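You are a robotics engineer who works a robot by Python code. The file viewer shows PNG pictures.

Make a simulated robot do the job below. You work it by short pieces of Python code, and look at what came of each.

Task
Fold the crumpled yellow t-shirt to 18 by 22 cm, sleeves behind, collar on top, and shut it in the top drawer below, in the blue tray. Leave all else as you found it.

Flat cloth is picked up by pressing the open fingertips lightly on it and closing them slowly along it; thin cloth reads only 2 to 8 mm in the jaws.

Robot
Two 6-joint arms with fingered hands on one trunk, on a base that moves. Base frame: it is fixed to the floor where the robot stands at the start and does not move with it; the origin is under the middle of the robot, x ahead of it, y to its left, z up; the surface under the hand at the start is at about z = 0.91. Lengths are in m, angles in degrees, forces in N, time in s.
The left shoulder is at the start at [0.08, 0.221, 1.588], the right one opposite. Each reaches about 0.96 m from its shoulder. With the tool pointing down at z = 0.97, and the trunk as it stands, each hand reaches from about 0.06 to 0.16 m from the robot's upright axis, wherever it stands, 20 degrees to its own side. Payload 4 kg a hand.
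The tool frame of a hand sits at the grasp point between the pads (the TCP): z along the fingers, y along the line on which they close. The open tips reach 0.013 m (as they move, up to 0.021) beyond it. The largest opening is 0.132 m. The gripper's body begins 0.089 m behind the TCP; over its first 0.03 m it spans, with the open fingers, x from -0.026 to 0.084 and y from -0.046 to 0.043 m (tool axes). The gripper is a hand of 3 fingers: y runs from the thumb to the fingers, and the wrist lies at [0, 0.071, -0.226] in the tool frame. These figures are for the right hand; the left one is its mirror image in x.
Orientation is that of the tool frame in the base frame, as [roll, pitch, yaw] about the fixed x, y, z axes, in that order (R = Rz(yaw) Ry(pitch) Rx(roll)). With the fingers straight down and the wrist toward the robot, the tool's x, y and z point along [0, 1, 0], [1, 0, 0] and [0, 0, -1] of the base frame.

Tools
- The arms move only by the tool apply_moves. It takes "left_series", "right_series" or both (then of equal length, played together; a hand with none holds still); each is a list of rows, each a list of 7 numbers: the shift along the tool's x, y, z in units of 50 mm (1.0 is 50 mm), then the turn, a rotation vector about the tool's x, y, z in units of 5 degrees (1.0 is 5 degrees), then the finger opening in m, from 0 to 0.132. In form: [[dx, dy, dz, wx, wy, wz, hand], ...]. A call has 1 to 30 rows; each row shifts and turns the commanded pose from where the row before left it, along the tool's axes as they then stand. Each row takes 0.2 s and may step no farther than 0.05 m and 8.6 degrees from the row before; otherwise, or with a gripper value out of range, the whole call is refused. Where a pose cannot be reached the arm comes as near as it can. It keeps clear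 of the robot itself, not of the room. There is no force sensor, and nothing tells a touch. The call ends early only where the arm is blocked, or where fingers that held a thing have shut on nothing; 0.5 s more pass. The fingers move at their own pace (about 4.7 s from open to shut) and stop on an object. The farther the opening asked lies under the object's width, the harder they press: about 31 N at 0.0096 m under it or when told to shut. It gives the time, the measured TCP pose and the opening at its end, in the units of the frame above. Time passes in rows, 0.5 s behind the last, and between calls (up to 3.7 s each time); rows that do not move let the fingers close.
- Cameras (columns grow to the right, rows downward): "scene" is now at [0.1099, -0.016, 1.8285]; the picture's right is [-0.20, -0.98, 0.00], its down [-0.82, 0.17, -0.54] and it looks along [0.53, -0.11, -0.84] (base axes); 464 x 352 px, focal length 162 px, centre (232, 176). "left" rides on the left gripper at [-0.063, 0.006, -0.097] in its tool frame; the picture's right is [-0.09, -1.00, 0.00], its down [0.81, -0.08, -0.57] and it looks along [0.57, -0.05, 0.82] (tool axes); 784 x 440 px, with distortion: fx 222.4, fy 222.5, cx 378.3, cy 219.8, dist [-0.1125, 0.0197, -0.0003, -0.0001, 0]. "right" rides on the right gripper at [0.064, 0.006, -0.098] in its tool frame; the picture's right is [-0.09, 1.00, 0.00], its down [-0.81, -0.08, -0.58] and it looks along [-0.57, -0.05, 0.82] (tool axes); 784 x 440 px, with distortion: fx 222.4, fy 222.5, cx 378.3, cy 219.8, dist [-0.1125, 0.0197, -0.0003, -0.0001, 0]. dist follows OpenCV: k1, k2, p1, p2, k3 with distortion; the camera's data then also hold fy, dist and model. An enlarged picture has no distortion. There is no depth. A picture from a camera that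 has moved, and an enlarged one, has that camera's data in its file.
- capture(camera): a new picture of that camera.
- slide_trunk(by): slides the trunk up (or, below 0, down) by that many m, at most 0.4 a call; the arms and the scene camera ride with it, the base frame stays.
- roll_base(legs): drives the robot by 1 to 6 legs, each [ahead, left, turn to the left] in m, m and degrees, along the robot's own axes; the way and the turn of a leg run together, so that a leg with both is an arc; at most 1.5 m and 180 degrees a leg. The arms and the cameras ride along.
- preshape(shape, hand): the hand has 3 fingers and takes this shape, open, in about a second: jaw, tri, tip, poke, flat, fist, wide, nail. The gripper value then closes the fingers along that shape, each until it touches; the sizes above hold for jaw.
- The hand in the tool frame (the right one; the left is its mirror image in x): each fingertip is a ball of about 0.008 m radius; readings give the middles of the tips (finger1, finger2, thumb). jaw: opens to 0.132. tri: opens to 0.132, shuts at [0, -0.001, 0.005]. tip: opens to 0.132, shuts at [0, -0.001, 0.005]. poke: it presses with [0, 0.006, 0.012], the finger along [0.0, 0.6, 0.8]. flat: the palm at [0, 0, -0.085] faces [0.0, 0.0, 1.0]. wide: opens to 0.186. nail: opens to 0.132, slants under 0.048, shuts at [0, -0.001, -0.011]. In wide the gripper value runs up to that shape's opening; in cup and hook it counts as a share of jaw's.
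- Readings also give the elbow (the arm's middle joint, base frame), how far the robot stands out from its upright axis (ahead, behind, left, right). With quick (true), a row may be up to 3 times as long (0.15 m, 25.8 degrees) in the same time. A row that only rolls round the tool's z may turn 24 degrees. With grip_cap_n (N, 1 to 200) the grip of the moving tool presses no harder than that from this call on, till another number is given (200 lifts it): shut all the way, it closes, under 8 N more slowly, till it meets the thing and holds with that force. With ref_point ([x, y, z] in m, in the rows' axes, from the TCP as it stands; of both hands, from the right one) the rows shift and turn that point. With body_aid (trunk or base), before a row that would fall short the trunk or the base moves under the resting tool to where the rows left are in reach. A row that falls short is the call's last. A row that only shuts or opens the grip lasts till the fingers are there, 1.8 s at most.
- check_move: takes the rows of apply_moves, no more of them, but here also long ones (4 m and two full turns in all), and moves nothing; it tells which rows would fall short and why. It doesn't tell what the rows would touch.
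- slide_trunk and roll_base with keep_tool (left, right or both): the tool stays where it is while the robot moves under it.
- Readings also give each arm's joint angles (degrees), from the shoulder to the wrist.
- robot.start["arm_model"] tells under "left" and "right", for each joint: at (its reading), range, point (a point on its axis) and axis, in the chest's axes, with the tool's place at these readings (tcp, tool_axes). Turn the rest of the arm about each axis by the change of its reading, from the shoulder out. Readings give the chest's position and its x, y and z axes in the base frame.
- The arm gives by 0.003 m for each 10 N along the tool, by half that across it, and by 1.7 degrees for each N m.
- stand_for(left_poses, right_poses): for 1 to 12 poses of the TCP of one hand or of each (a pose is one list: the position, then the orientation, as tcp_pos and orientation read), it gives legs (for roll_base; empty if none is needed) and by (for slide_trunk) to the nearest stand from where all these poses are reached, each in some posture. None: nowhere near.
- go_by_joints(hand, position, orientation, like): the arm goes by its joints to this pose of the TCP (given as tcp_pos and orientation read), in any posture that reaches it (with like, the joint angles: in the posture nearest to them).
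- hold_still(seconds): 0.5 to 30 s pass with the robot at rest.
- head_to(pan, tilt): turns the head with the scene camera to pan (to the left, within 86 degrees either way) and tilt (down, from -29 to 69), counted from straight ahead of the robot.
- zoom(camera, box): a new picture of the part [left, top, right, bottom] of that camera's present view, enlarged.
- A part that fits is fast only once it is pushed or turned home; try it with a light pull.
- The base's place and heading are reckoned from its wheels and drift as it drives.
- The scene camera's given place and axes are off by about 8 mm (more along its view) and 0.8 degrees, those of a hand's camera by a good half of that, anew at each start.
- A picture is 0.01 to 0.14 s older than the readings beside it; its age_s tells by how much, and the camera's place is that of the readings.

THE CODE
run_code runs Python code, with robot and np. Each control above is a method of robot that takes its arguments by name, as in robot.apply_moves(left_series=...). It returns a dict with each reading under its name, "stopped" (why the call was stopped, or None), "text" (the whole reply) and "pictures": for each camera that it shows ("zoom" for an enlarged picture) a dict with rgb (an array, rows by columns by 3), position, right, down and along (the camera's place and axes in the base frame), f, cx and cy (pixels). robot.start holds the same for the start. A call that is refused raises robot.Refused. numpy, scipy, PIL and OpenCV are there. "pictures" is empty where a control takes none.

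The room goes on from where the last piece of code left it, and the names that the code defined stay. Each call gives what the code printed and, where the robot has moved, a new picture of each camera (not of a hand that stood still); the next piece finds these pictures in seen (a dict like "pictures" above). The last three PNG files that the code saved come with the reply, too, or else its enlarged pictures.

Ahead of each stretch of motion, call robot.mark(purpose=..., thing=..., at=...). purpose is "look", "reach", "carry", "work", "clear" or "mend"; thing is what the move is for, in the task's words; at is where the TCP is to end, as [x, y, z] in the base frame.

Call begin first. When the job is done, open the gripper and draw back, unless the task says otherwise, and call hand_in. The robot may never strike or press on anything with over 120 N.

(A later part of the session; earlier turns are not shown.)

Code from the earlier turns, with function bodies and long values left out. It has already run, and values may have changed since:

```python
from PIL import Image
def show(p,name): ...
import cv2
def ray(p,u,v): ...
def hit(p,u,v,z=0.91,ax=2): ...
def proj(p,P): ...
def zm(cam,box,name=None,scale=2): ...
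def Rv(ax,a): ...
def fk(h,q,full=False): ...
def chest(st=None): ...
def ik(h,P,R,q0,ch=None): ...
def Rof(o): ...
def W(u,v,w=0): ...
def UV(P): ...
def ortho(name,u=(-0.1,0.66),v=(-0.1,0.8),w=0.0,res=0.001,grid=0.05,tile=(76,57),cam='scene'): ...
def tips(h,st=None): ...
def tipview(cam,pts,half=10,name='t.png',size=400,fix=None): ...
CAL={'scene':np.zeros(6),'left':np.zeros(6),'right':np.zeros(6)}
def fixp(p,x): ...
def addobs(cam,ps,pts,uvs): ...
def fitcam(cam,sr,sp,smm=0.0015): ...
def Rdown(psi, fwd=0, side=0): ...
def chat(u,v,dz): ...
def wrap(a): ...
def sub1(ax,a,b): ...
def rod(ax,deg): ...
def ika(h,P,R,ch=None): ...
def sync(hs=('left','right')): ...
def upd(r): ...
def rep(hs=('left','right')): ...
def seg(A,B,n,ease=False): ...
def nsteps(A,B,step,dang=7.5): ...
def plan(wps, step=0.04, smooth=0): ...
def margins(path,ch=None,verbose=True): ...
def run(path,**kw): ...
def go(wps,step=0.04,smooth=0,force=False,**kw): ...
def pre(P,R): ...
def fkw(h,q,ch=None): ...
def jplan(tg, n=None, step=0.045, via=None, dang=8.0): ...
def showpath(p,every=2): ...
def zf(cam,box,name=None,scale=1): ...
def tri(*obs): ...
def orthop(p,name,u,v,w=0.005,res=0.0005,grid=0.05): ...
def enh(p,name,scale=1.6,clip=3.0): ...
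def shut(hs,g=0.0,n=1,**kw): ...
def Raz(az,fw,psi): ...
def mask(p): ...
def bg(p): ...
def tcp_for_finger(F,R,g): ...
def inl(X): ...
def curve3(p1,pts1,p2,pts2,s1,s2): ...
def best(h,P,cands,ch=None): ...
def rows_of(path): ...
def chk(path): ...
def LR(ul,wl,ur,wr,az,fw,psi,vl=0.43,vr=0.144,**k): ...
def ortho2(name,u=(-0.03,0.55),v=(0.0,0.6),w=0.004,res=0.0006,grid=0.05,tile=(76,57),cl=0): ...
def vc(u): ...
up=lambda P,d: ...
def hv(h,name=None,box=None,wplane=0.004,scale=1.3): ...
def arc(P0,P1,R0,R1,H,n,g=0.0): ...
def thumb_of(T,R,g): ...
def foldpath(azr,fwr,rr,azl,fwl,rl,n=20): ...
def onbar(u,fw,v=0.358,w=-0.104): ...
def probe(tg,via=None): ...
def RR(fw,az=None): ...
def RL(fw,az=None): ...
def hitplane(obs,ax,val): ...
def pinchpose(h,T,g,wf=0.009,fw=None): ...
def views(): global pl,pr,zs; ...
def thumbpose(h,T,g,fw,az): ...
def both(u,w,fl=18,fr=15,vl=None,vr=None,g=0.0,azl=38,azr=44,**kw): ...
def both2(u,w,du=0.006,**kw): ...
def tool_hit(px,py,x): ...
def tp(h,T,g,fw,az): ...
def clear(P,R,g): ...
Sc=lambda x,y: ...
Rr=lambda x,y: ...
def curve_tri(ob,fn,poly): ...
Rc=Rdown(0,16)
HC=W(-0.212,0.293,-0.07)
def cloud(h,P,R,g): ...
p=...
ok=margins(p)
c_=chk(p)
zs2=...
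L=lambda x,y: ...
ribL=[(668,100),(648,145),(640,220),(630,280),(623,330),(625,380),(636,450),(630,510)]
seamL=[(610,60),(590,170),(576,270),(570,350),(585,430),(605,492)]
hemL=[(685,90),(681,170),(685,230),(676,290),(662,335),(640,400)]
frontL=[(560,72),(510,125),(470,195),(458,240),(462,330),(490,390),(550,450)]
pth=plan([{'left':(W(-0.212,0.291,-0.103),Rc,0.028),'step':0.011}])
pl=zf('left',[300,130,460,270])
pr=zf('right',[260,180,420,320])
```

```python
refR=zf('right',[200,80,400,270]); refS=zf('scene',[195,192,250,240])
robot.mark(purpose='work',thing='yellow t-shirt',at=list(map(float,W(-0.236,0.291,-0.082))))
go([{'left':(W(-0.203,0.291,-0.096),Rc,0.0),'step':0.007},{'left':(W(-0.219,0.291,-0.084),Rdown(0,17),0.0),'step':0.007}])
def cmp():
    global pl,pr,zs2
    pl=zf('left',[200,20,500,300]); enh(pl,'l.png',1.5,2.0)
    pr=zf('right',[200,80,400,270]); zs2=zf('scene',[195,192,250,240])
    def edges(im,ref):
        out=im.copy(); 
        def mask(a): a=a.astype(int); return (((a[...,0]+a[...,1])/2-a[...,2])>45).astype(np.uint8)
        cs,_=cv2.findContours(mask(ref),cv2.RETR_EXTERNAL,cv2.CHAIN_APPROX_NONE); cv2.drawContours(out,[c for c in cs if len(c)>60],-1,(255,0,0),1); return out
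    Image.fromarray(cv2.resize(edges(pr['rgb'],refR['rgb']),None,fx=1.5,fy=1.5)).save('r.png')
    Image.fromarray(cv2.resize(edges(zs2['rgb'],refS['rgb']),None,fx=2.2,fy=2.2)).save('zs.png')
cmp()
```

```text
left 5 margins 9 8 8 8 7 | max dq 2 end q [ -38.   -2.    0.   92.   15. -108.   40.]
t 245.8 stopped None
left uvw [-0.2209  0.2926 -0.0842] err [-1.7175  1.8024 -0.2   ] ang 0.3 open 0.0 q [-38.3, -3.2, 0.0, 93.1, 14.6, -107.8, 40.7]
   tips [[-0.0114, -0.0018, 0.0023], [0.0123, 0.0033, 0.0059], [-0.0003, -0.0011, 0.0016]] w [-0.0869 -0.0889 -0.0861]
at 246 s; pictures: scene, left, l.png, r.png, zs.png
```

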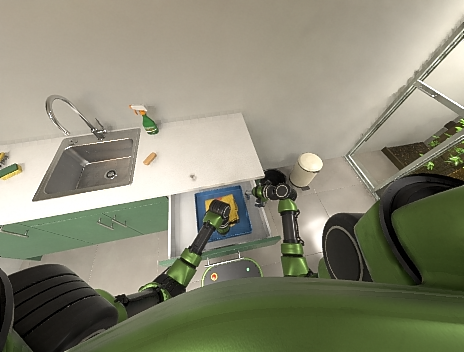

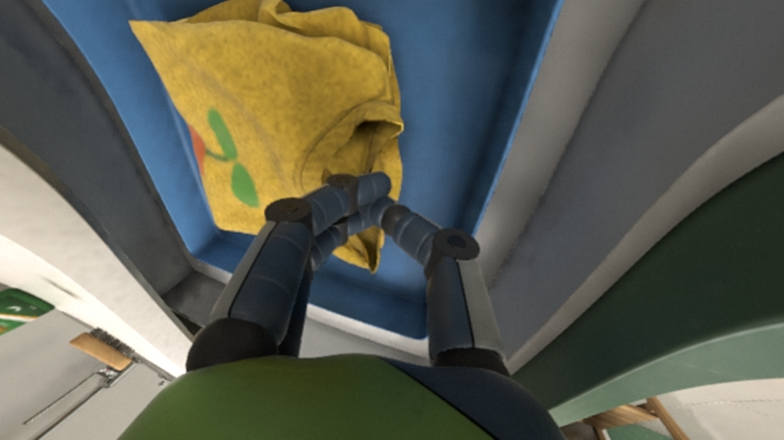

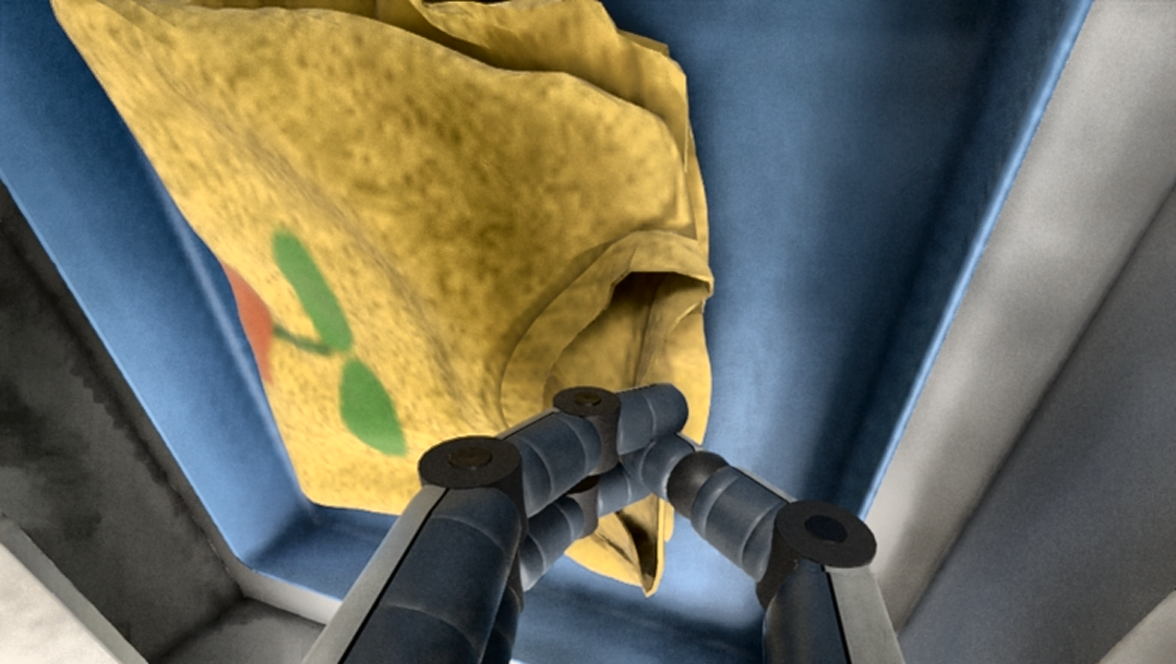

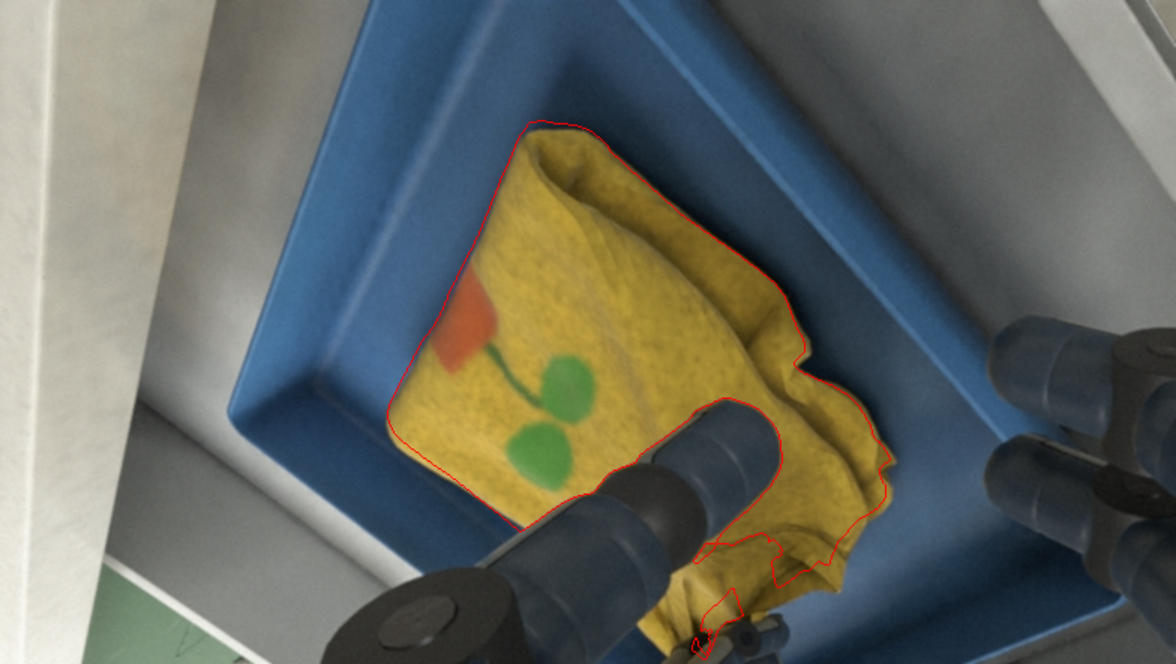

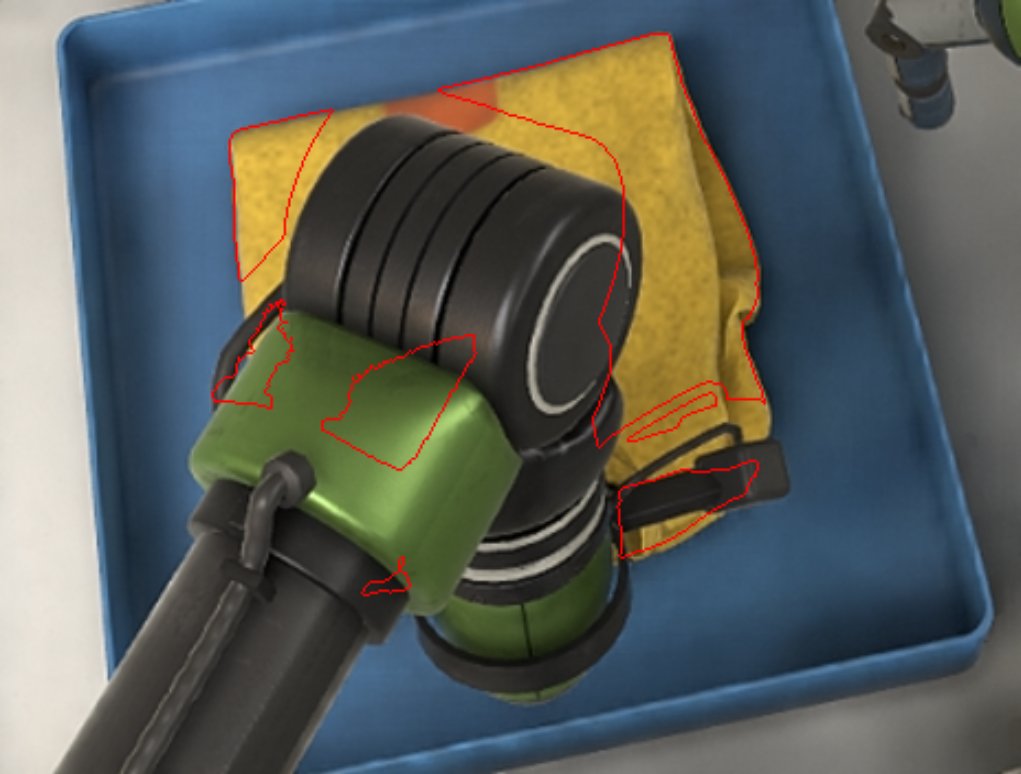

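```python
go([{'left':(W(-0.239,0.291,-0.080),Rdown(0,17),0.0),'step':0.005}])
cmp()
```

```text
left 5 margins 7 7 7 7 7 | max dq 1 end q [ -40.   -5.    0.   95.   15. -108.   43.]
t 251.5 stopped None
left uvw [-0.2408  0.2927 -0.0801] err [-1.627   1.9118 -0.1   ] ang 0.2 open 0.0 q [-40.3, -5.6, 0.0, 96.3, 15.4, -108.0, 42.9]
   tips [[-0.0114, -0.0018, 0.0023], [0.0123, 0.0033, 0.0059], [-0.0003, -0.0011, 0.0016]] w [-0.0828 -0.0848 -0.082 ]
at 252 s; pictures: scene, left, l.png, r.png, zs.png
```

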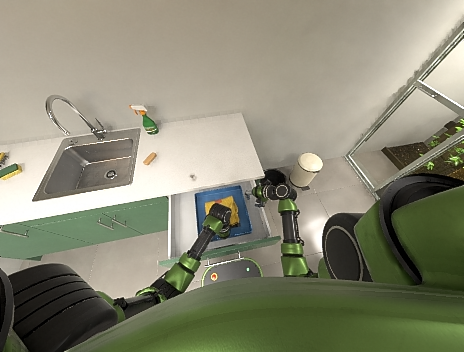

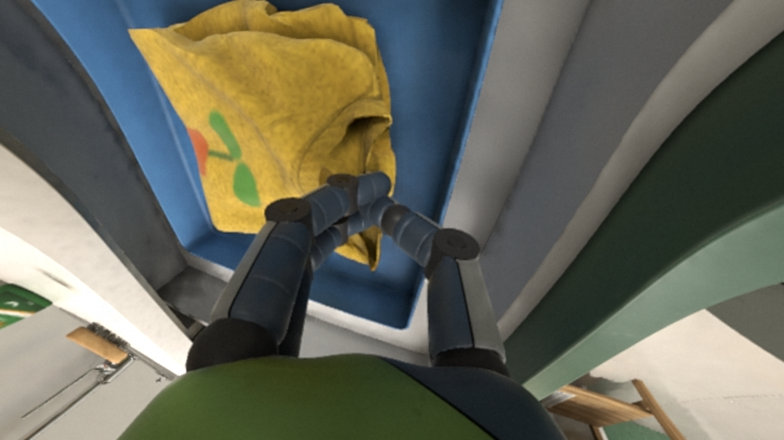

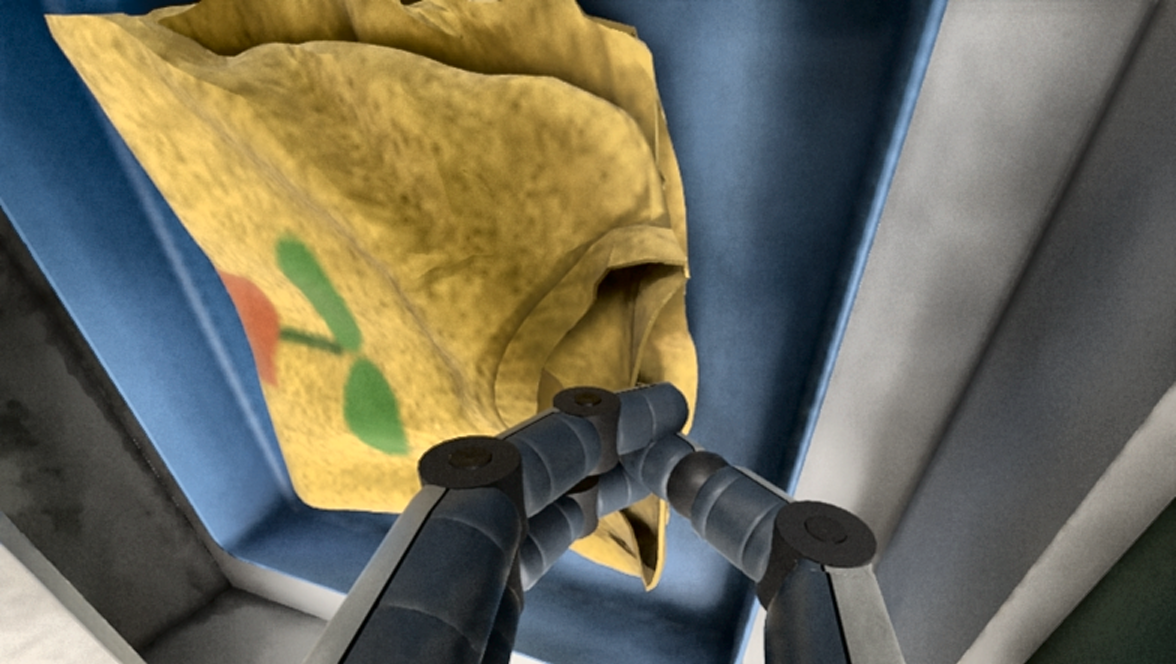

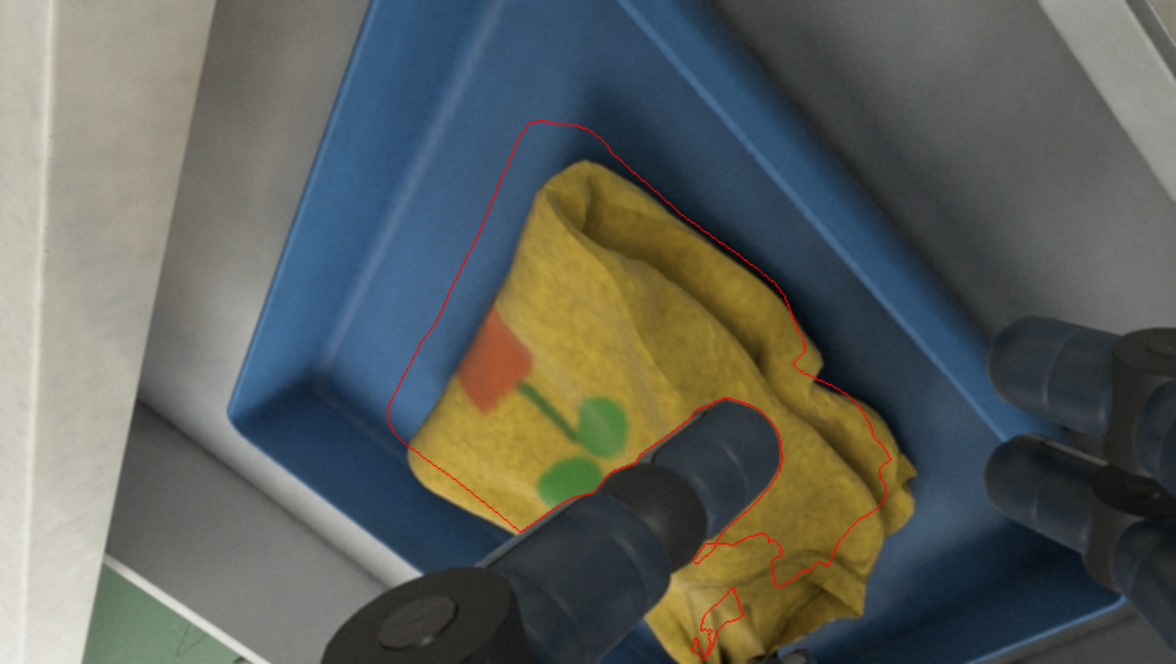

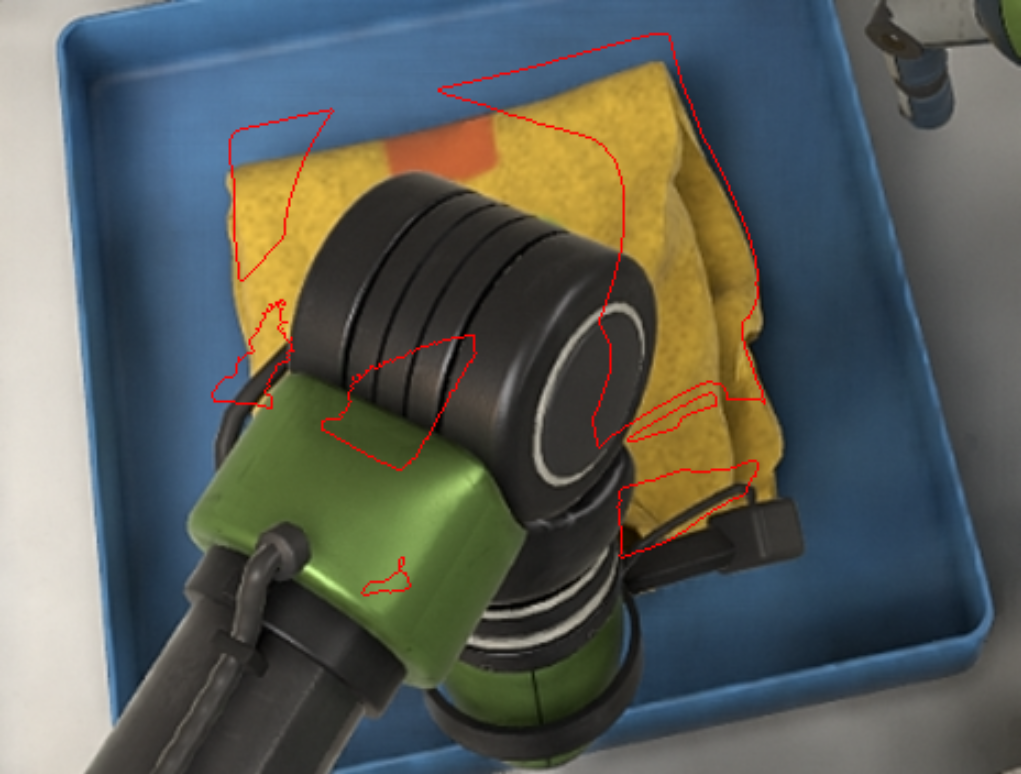

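```python
L=lambda x,y:(pl,(x+.5)/1.5-.5,(y+.5)/1.5-.5)
Rr=lambda x,y:(pr,(x+.5)/1.5-.5,(y+.5)/1.5-.5)
Sc=lambda x,y:(zs2,(x+.5)/2.2-.5,(y+.5)/2.2-.5)
for nm,obs in [('right fold top corner',(Sc(662,63),L(47,17),Rr(543,186))),('left fold top corner',(Sc(229,170),L(300,502),Rr(409,458))),('R collar corner',(L(689,272),Rr(863,612))),('R hem corner',(L(650,52),Rr(916,474))),('pot corner R',(Sc(497,167),L(272,300),Rr(533,360))),('leaf R',(L(320,292),Rr(602,427)))]:
    X,e=tri(*obs); print(nm,UV(X).round(4),e)
print('strip outer',[UV(hit(*Rr(*q),0.91-0.13))[:2].round(3) for q in [(595,163),(690,225),(780,288),(822,362),(870,408)]])
print('strip outer S',[UV(hit(*Sc(*q),0.91-0.13))[:2].round(3) for q in [(700,140),(750,240),(762,325),(783,450)]])
print('top edge S',[UV(hit(*Sc(*q),0.91-0.11))[:2].round(3) for q in [(682,140),(680,200),(710,290),(733,430)]])
print('left edge S',[UV(hit(*Sc(*q),0.91-0.125))[:2].round(3) for q in [(227,190),(235,280),(252,390)]])
```

```text
right fold top corner [-0.0431  0.2071 -0.102 ] [0.6, 0.9, 0.8]
left fold top corner [-0.0566  0.3779 -0.101 ] [3.4, 3.0, 2.3]
R collar corner [-0.2424  0.2474 -0.103 ] [1.9, 1.9]
R hem corner [-0.2147  0.2006 -0.1412] [1.0, 1.0]
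pot corner R [-0.0713  0.2804 -0.1119] [4.9, 4.5, 0.6]
leaf R [-0.1098  0.2741 -0.1045] [0.1, 0.1]
strip outer [array([-0.044,  0.204]), array([-0.081,  0.192]), array([-0.119,  0.182]), array([-0.15,  0.19]), array([-0.176,  0.188])]
strip outer S [array([-0.065,  0.196]), array([-0.11 ,  0.186]), array([-0.144,  0.189]), array([-0.192,  0.192])]
top edge S [array([-0.072,  0.205]), array([-0.096,  0.211]), array([-0.134,  0.207]), array([-0.187,  0.21 ])]
left edge S [array([-0.05,  0.38]), array([-0.088,  0.381]), array([-0.132,  0.38 ])]
at 252 s; pictures: none, as the robot has not moved
```

```python
robot.mark(purpose='clear',thing='yellow t-shirt',at=list(map(float,W(-0.31,0.33,0.02))))
pth={'left':[(W(-0.240,0.291,-0.079),Rdown(0,16),0.010),(W(-0.241,0.291,-0.078),Rdown(0,15),0.016),(W(-0.242,0.291,-0.077),Rdown(0,15),0.02),(W(-0.242,0.291,-0.074),Rdown(0,15),0.02)]}
run(pth); rep(['left'])
wps=[{'left':(W(-0.245,0.293,-0.045),Rdown(0,20),0.02),'step':0.012},{'left':(W(-0.28,0.32,0.0),Rdown(0,29),0.022),'step':0.025},{'left':(W(-0.35,0.35,0.02),Rdown(0,34),0.024),'step':0.03}]
p=plan(wps,smooth=1); ok=margins(p); c_=chk(p); print(c_[0])
pl=zf('left',[200,20,500,300]); enh(pl,'l.png',1.5,2.0)
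pr=zf('right',[200,80,420,300]); enh(pr,'r.png',1.5,2.0)
```

```text
t 253.5 stopped None
left uvw [-0.2441  0.2931 -0.0742] err [-1.8435  2.2982 -0.2   ] ang 0.2 open 0.0203 q [-39.7, -5.1, 0.0, 96.7, 16.8, -110.6, 43.1]
   tips [[-0.0118, 0.0185, 0.0052], [0.0117, 0.0193, 0.0049], [0.0006, -0.0205, 0.0033]] w [-0.0745 -0.074  -0.0827]
left 9 margins 4 4 4 5 5 7 8 10 12 | max dq 6 end q [ -62.  -30.    0.  130.    6. -103.   64.]
True
at 254 s; pictures: scene, left, l.png, r.png
```

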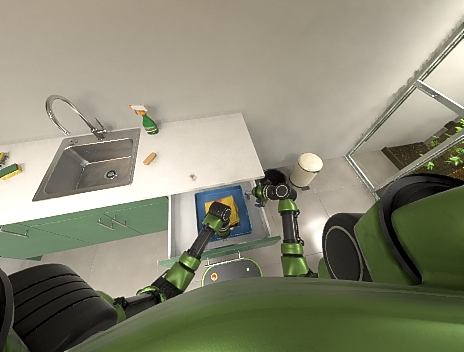

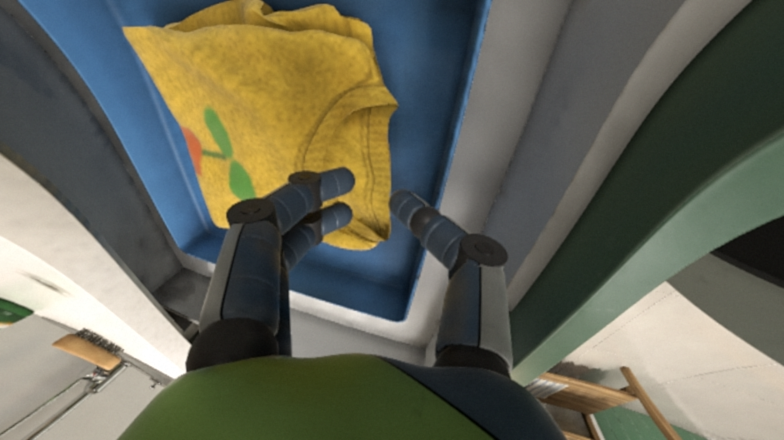

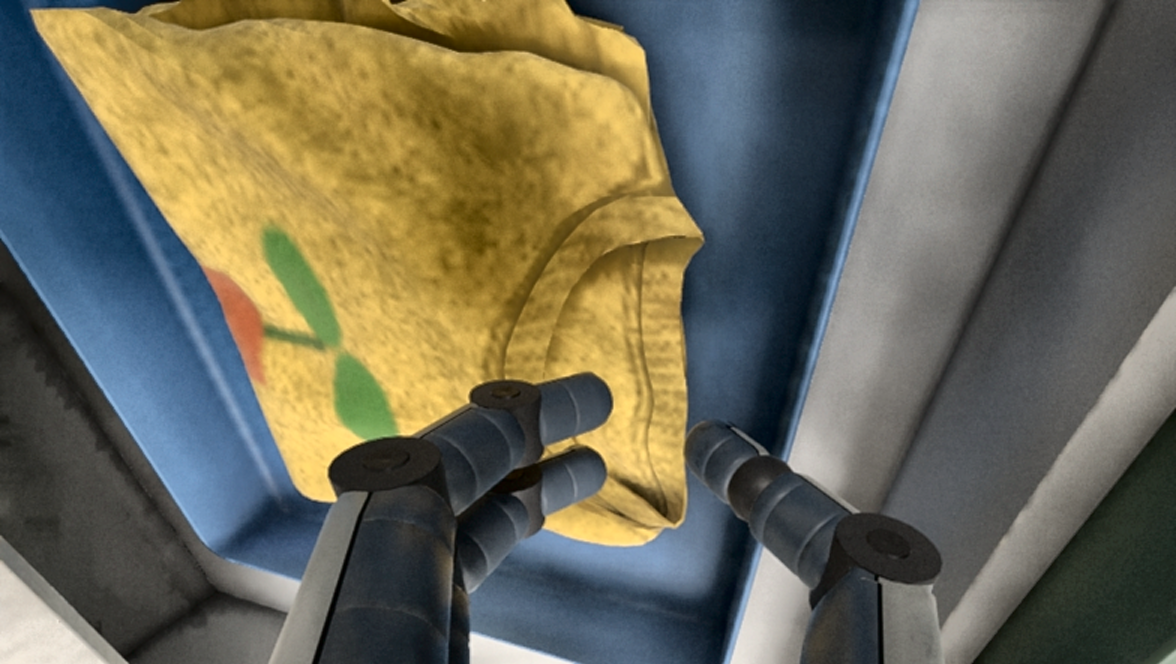

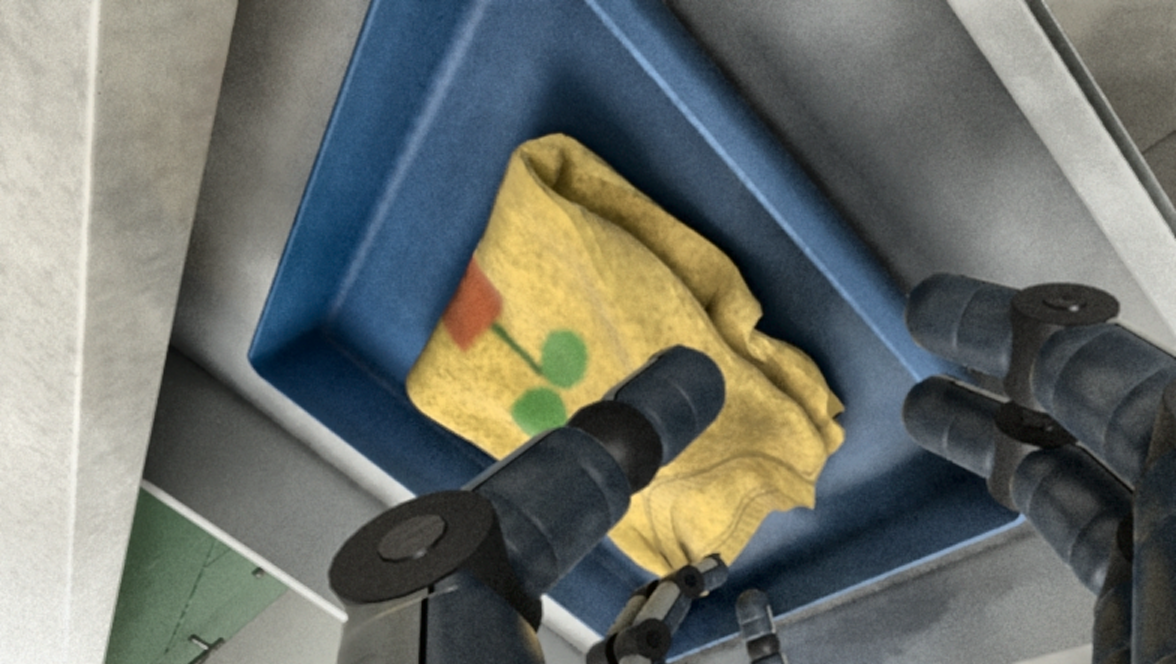

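```python
zs2=zf('scene',[195,192,250,240]); enh(zs2,'zs.png',2.2,1.5)
for nm,obs in [('right fold top corner',(L(32,10),Rr(514,153))),('left fold top corner',(L(303,494),Rr(407,385))),('R collar corner',(L(703,239),Rr(814,507))),('R hem corner',(L(622,28),Rr(844,410))),('leaf R',(L(302,287),Rr(563,358))),('R seam',(L(676,197),Rr(810,482)))]:
    X,e=tri(*obs); print(nm,UV(X).round(4),e)
for w in (-0.105,-0.115): print('L collar',UV(hit(*L(682,524),0.91+w)).round(3),'back rib',UV(hit(*L(682,320),0.91+w)).round(3))
```

```text
right fold top corner [-0.04    0.2072 -0.1041] [0.4, 0.4]
left fold top corner [-0.0523  0.3848 -0.112 ] [1.5, 1.5]
R collar corner [-0.2451  0.2429 -0.1199] [1.6, 1.6]
R hem corner [-0.2126  0.1966 -0.1346] [1.3, 1.3]
leaf R [-0.1035  0.2748 -0.1064] [0.3, 0.3]
R seam [-0.2337  0.2345 -0.1237] [0.1, 0.1]
L collar [-0.252  0.341 -0.105] back rib [-0.243  0.264 -0.105]
L collar [-0.251  0.349 -0.115] back rib [-0.241  0.267 -0.115]
at 254 s; pictures: zs.png
```

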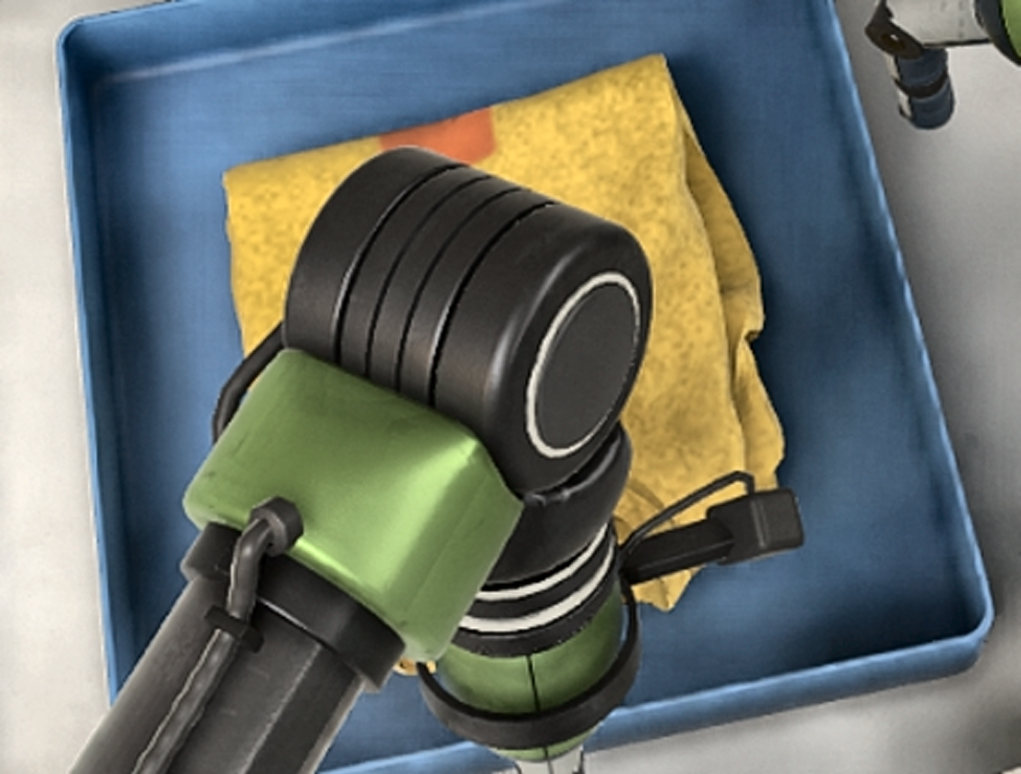

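```python
wps=[{'left':(W(-0.247,0.296,-0.045),Rdown(0,20),0.022),'step':0.015},{'left':(W(-0.29,0.325,0.003),Rdown(0,30),0.028),'step':0.03},{'left':(W(-0.385,0.356,0.022),Rdown(0,36),0.034),'step':0.035}]
p=plan(wps,smooth=1); ok=margins(p); c_=chk(p); print(c_[0])
for P,R,g in p['left']:
    c=cloud('left',P,R,g); m_=(c[:,0]<-0.325)&(c[:,0]>-0.367); print(UV(P).round(3), c[m_,2].min().round(3) if m_.any() else None)
if ok and c_[0]:
    robot.mark(purpose='clear',thing='yellow t-shirt',at=list(map(float,W(-0.385,0.356,0.022))))
    run(p); rep(['left'])
    m=ortho2('m.png',u=(-0.29,0.02),v=(0.13,0.44),w=-0.125,res=0.0004,cl=1.2)
    pl=zf('left',[100,0,420,260]); enh(pl,'l.png',1.5,2.0)
    pr=zf('right',[200,80,420,300]); enh(pr,'r.png',1.5,2.0)
```

```text
left 8 margins 4 4 5 6 8 10 13 15 | max dq 11 end q [-75. -34.   0. 132.   4. -99.  75.]
True
[-0.244  0.294 -0.06 ] None
[-0.25   0.298 -0.045] None
[-0.261  0.306 -0.029] -0.01
[-0.276  0.315 -0.013] 0.001
[-0.294  0.325  0.001] 0.069
[-0.322  0.335  0.009] -0.012
[-0.353  0.346  0.016] 0.085
[-0.385  0.356  0.022] 0.037
t 255.8 stopped None
left uvw [-0.387   0.3592  0.0224] err [-1.6212  3.4067  0.4   ] ang 0.3 open 0.0322 q [-76.1, -34.7, 0.0, 132.5, 4.1, -98.9, 76.8]
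   tips [[-0.0119, 0.0248, 0.0045], [0.0117, 0.0251, 0.0049], [-0.0001, -0.0259, 0.0044]] w [0.0333 0.0331 0.0037]
at 256 s; pictures: scene, left, m.png, l.png, r.png
```

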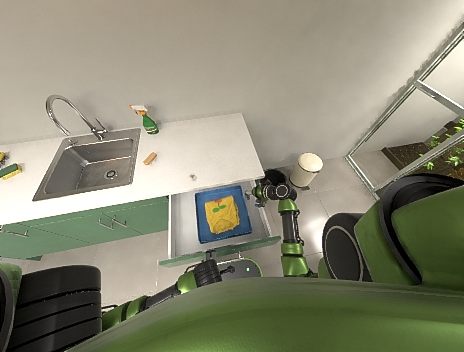

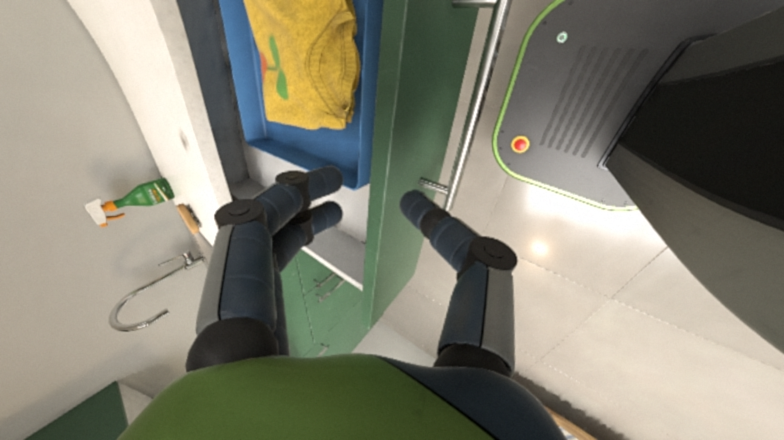

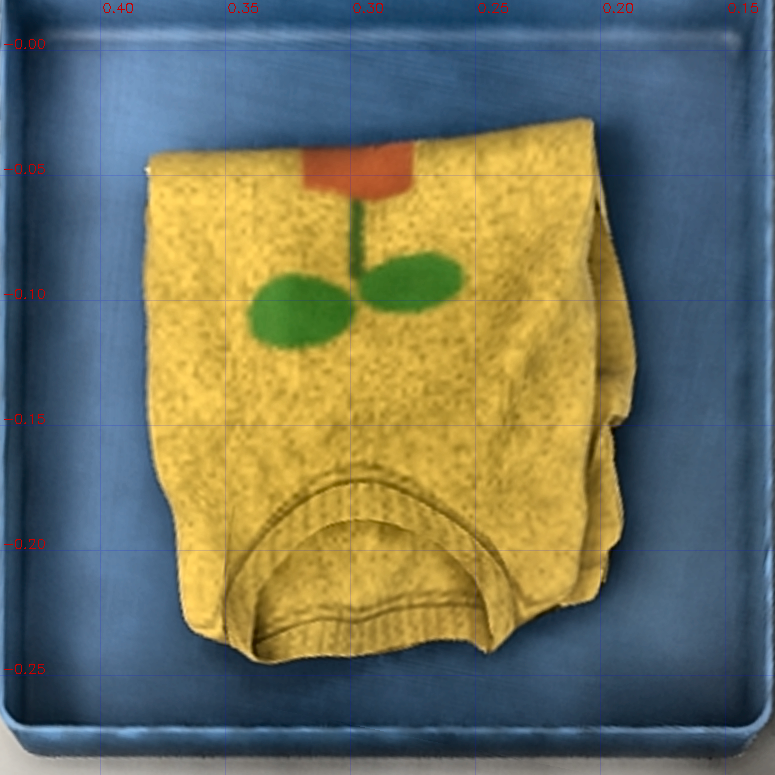

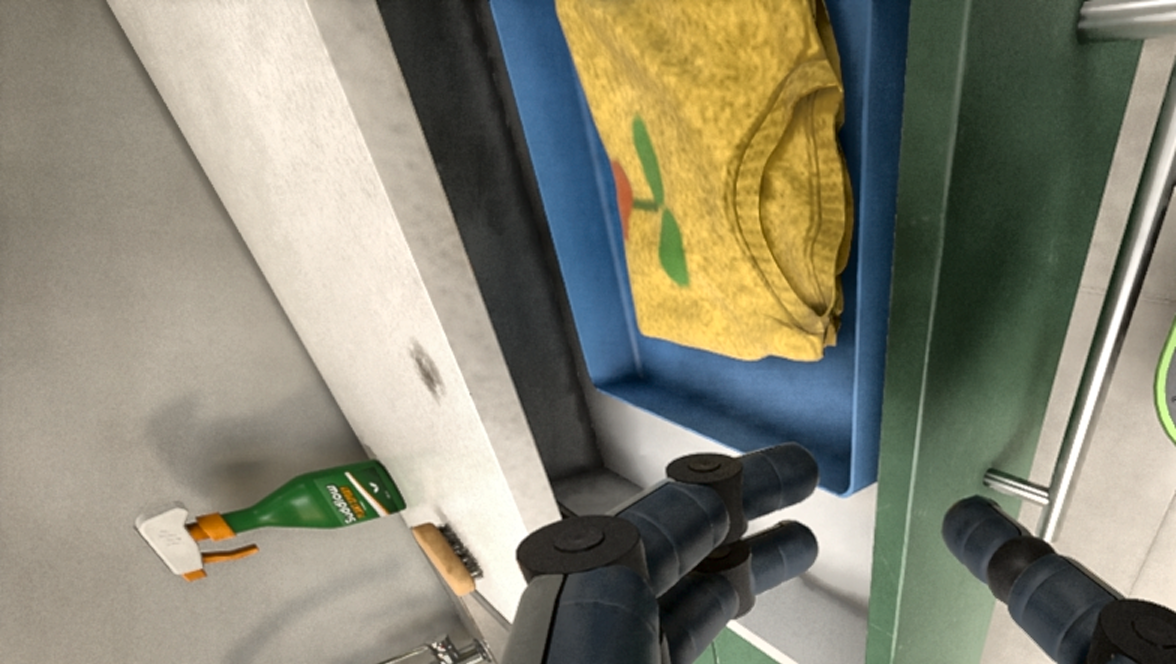

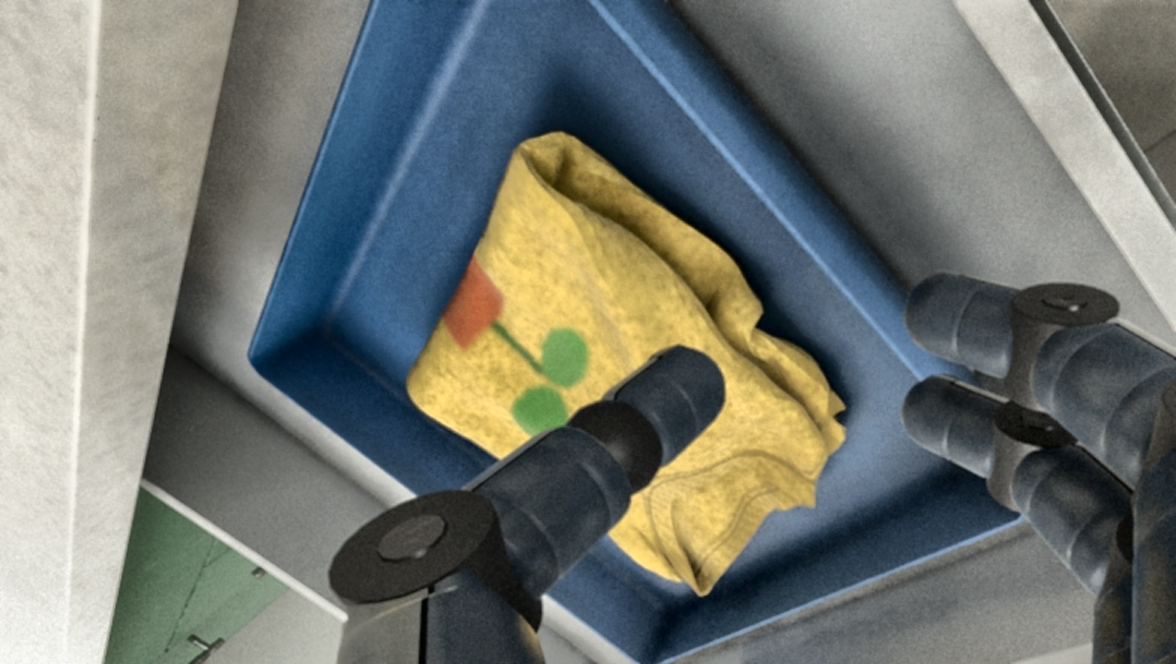

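```python
Rk=RR(21,86); gk=0.075
def fpose(u,v,w): return (tcp_for_finger(W(u,v,w),Rk,gk),Rk,gk)
wps=[{'right':fpose(-0.127,0.160,-0.075),'step':0.02},{'right':fpose(-0.127,0.166,-0.108),'step':0.012},{'right':fpose(-0.127,0.178,-0.1265),'step':0.008},{'right':fpose(-0.127,0.201,-0.128),'step':0.006}]
p=plan(wps); ok=margins(p); c_=chk(p); print(c_[0])
def cloud2(P,R,g):
    pts=[(x,y,z) for x in(-0.023,0.023) for y,z in [(g/2+0.016,0.005),(g/2+0.024,-0.016),(0.044+g*0.3,-0.047),(0.044+g*0.3,-0.038),(0.05,-0.087)]]
    return np.array([UV(P+R@np.array(t)) for t in pts])
for P,R,g in p['right']:
    c=cloud2(P,R,g); d=np.hypot(c[:,1]-0.138,np.maximum(0,c[:,2]+0.093)); low=c[c[:,2]<-0.093]
    print(UV(P).round(3),'thumb',UV(thumb_of(P,R,g)).round(3),'rim dist',d.min().round(3),'min v below rim',low[:,1].min().round(3) if len(low) else None)
pf=fixp(robot.capture(camera='right')['pictures']['right'],CAL['right'])
```

```text
right 16 margins 38 36 34 32 30 28 29 30 31 32 33 34 35 36 37 38 | max dq 5 end q [ -3.   2.   0.  75.  63. -77.  81.]
True
[-0.146  0.125 -0.001] thumb [-0.129  0.151  0.004] rim dist 0.083 min v below rim None
[-0.141  0.14  -0.011] thumb [-0.126  0.17  -0.005] rim dist 0.068 min v below rim None
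[-0.137  0.155 -0.022] thumb [-0.124  0.189 -0.014] rim dist 0.054 min v below rim None
[-0.133  0.17  -0.033] thumb [-0.122  0.209 -0.023] rim dist 0.041 min v below rim None
[-0.128  0.185 -0.043] thumb [-0.121  0.227 -0.032] rim dist 0.028 min v below rim None
[-0.124  0.201 -0.054] thumb [-0.121  0.246 -0.041] rim dist 0.02 min v below rim None
[-0.124  0.203 -0.065] thumb [-0.121  0.248 -0.052] rim dist 0.016 min v below rim None
[-0.124  0.205 -0.076] thumb [-0.121  0.25  -0.063] rim dist 0.01 min v below rim 0.155
[-0.124  0.207 -0.087] thumb [-0.121  0.252 -0.074] rim dist 0.004 min v below rim 0.142
[-0.124  0.211 -0.093] thumb [-0.121  0.256 -0.08 ] rim dist 0.008 min v below rim 0.146
[-0.124  0.215 -0.099] thumb [-0.121  0.26  -0.086] rim dist 0.005 min v below rim 0.15
[-0.124  0.219 -0.106] thumb [-0.121  0.264 -0.092] rim dist 0.003 min v below rim 0.141
[-0.124  0.224 -0.106] thumb [-0.121  0.27  -0.093] rim dist 0.009 min v below rim 0.147
[-0.124  0.23  -0.106] thumb [-0.121  0.275 -0.093] rim dist 0.014 min v below rim 0.153
[-0.124  0.236 -0.107] thumb [-0.121  0.281 -0.094] rim dist 0.019 min v below rim 0.159
[-0.124  0.242 -0.107] thumb [-0.121  0.287 -0.094] rim dist 0.024 min v below rim 0.164
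at 256 s; pictures: scene
```

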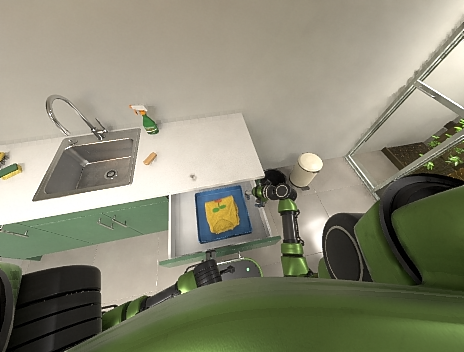

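```python
wps=[{'right':fpose(-0.127,0.169,-0.075),'step':0.025},{'right':fpose(-0.127,0.174,-0.108),'step':0.014},{'right':fpose(-0.127,0.184,-0.1265),'step':0.008},{'right':fpose(-0.127,0.202,-0.1275),'step':0.006}]
robot.mark(purpose='work',thing='yellow t-shirt',at=list(map(float,wps[-1]['right'][0])))
go(wps); print([UV(t).round(4) for t in tips('right')])
pr=zf('right',[230,40,560,300]); enh(pr,'r.png',1.5,2.0)
zs2=zf('scene',[195,192,250,240]); enh(zs2,'zs.png',2.2,1.5)
```

```text
right 15 margins 38 36 33 31 29 30 31 32 33 34 35 36 36 37 38 | max dq 6 end q [ -4.   2.   0.  75.  63. -77.  82.]
t 259.3 stopped None
right uvw [-0.1233  0.2425 -0.1065] err [ 0.8245 -0.1365  0.0264] ang 0.5 open 0.0746 q [-3.8, 1.0, 0.0, 76.1, 62.3, -77.3, 82.4]
   tips [[0.0126, 0.0455, 0.0053], [-0.0127, 0.0449, 0.0061], [0.0006, -0.0461, 0.0041]] w [-0.1274 -0.1279 -0.0942]
[array([-0.1137,  0.201 , -0.1274]), array([-0.1389,  0.2036, -0.1279]), array([-0.1195,  0.287 , -0.0942])]
at 259 s; pictures: scene, right, r.png, zs.png
```

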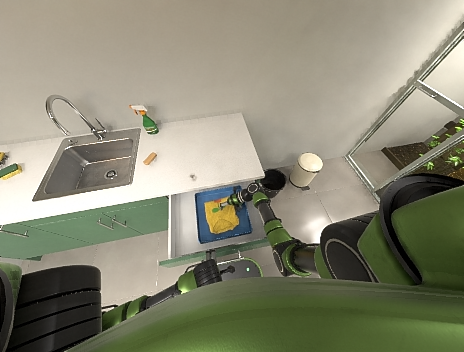

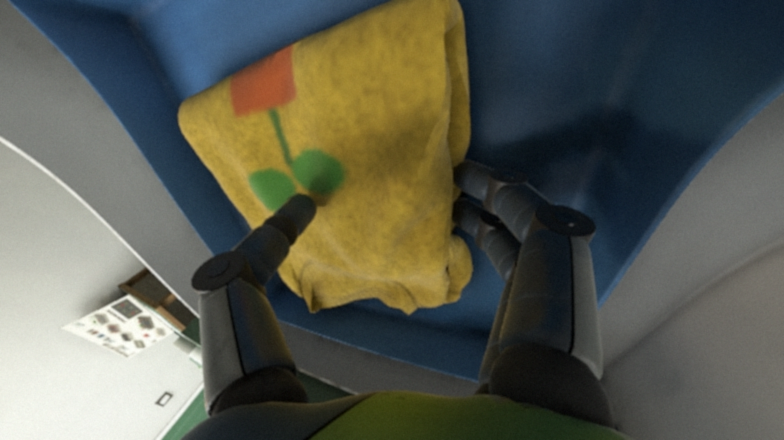

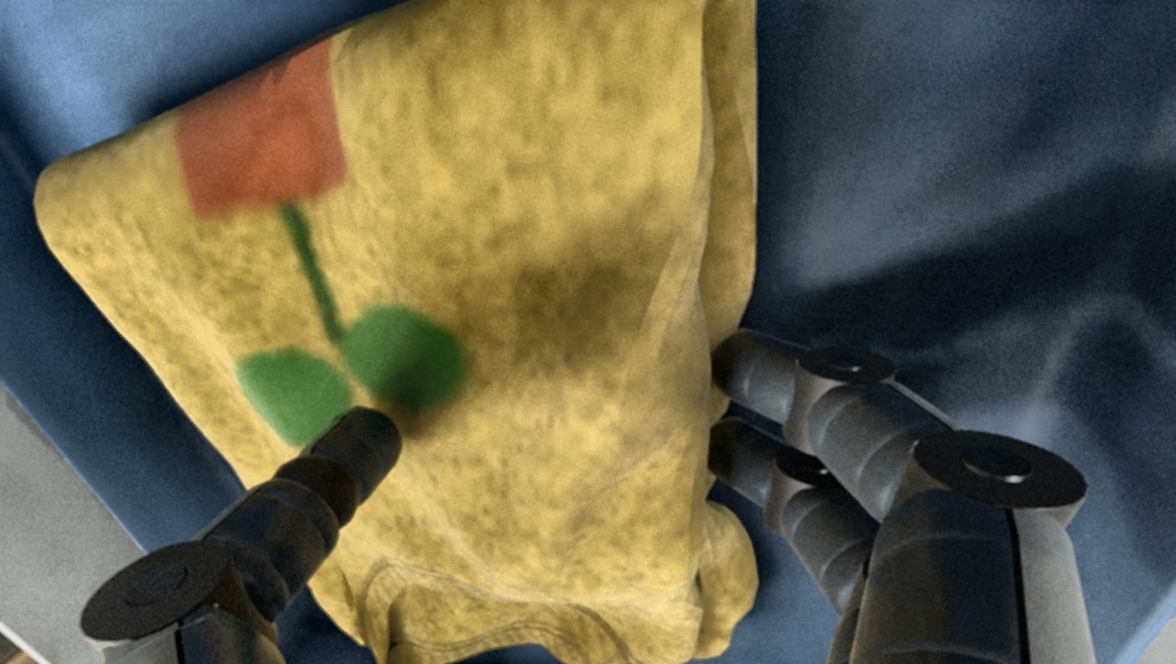

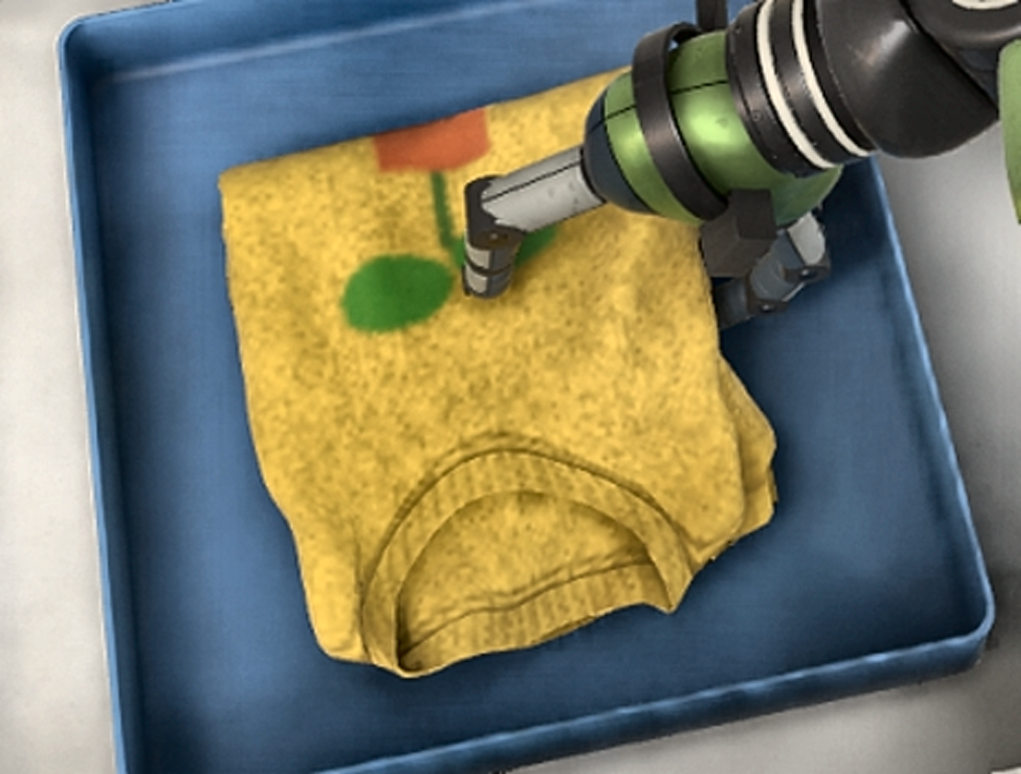

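```python
wps=[{'right':fpose(-0.127,0.193,-0.119),'step':0.007},{'right':fpose(-0.127,0.183,-0.09),'step':0.016},{'right':fpose(-0.13,0.165,-0.035),'step':0.028},{'right':(W(-0.14,0.10,0.07),RR(18,62),0.075),'step':0.035}]
p=plan(wps,smooth=0); c_=chk(p); print(c_[0])
robot.mark(purpose='clear',thing='yellow t-shirt',at=list(map(float,W(-0.14,0.10,0.07))))
go(wps)
m=ortho2('m.png',u=(-0.29,0.02),v=(0.13,0.44),w=-0.12,res=0.0004,cl=1.2)
pr=zf('right',[220,70,460,300]); enh(pr,'r.png',1.5,2.0)
a=m['rgb'].astype(int); mk=(((a[...,0]+a[...,1])/2-a[...,2])>45).astype(np.uint8)
mk=cv2.morphologyEx(mk,cv2.MORPH_CLOSE,np.ones((9,9),np.uint8))
cs,_=cv2.findContours(mk,cv2.RETR_EXTERNAL,cv2.CHAIN_APPROX_NONE); c=max(cs,key=cv2.contourArea)
rc=cv2.minAreaRect(c); print('rect',np.array(rc[1])*0.0004,rc[2],'fill',cv2.contourArea(c)/(rc[1][0]*rc[1][1]), 'axis box',np.array(cv2.boundingRect(c)[2:])*0.0004)
```

```text
True
right 11 margins 37 36 34 32 30 27 25 25 25 24 24 | max dq 6 end q [ 17.  -9.   0. 117.  57. -91. 111.]
t 262.0 stopped None
right uvw [-0.1401  0.0999  0.0703] err [-0.1198 -0.0862  0.3   ] ang 0.4 open 0.0746 q [17.3, -9.6, 0.0, 118.0, 56.3, -91.1, 110.9]
   tips [[0.0126, 0.0455, 0.0053], [-0.0127, 0.0449, 0.0061], [0.0006, -0.0461, 0.0041]] w [0.0514 0.0507 0.0805]
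rect [0.2085 0.1862] 86.87786865234375 fill 0.9089614356795298 axis box [0.19   0.2156]
at 262 s; pictures: scene, right, m.png, r.png
```

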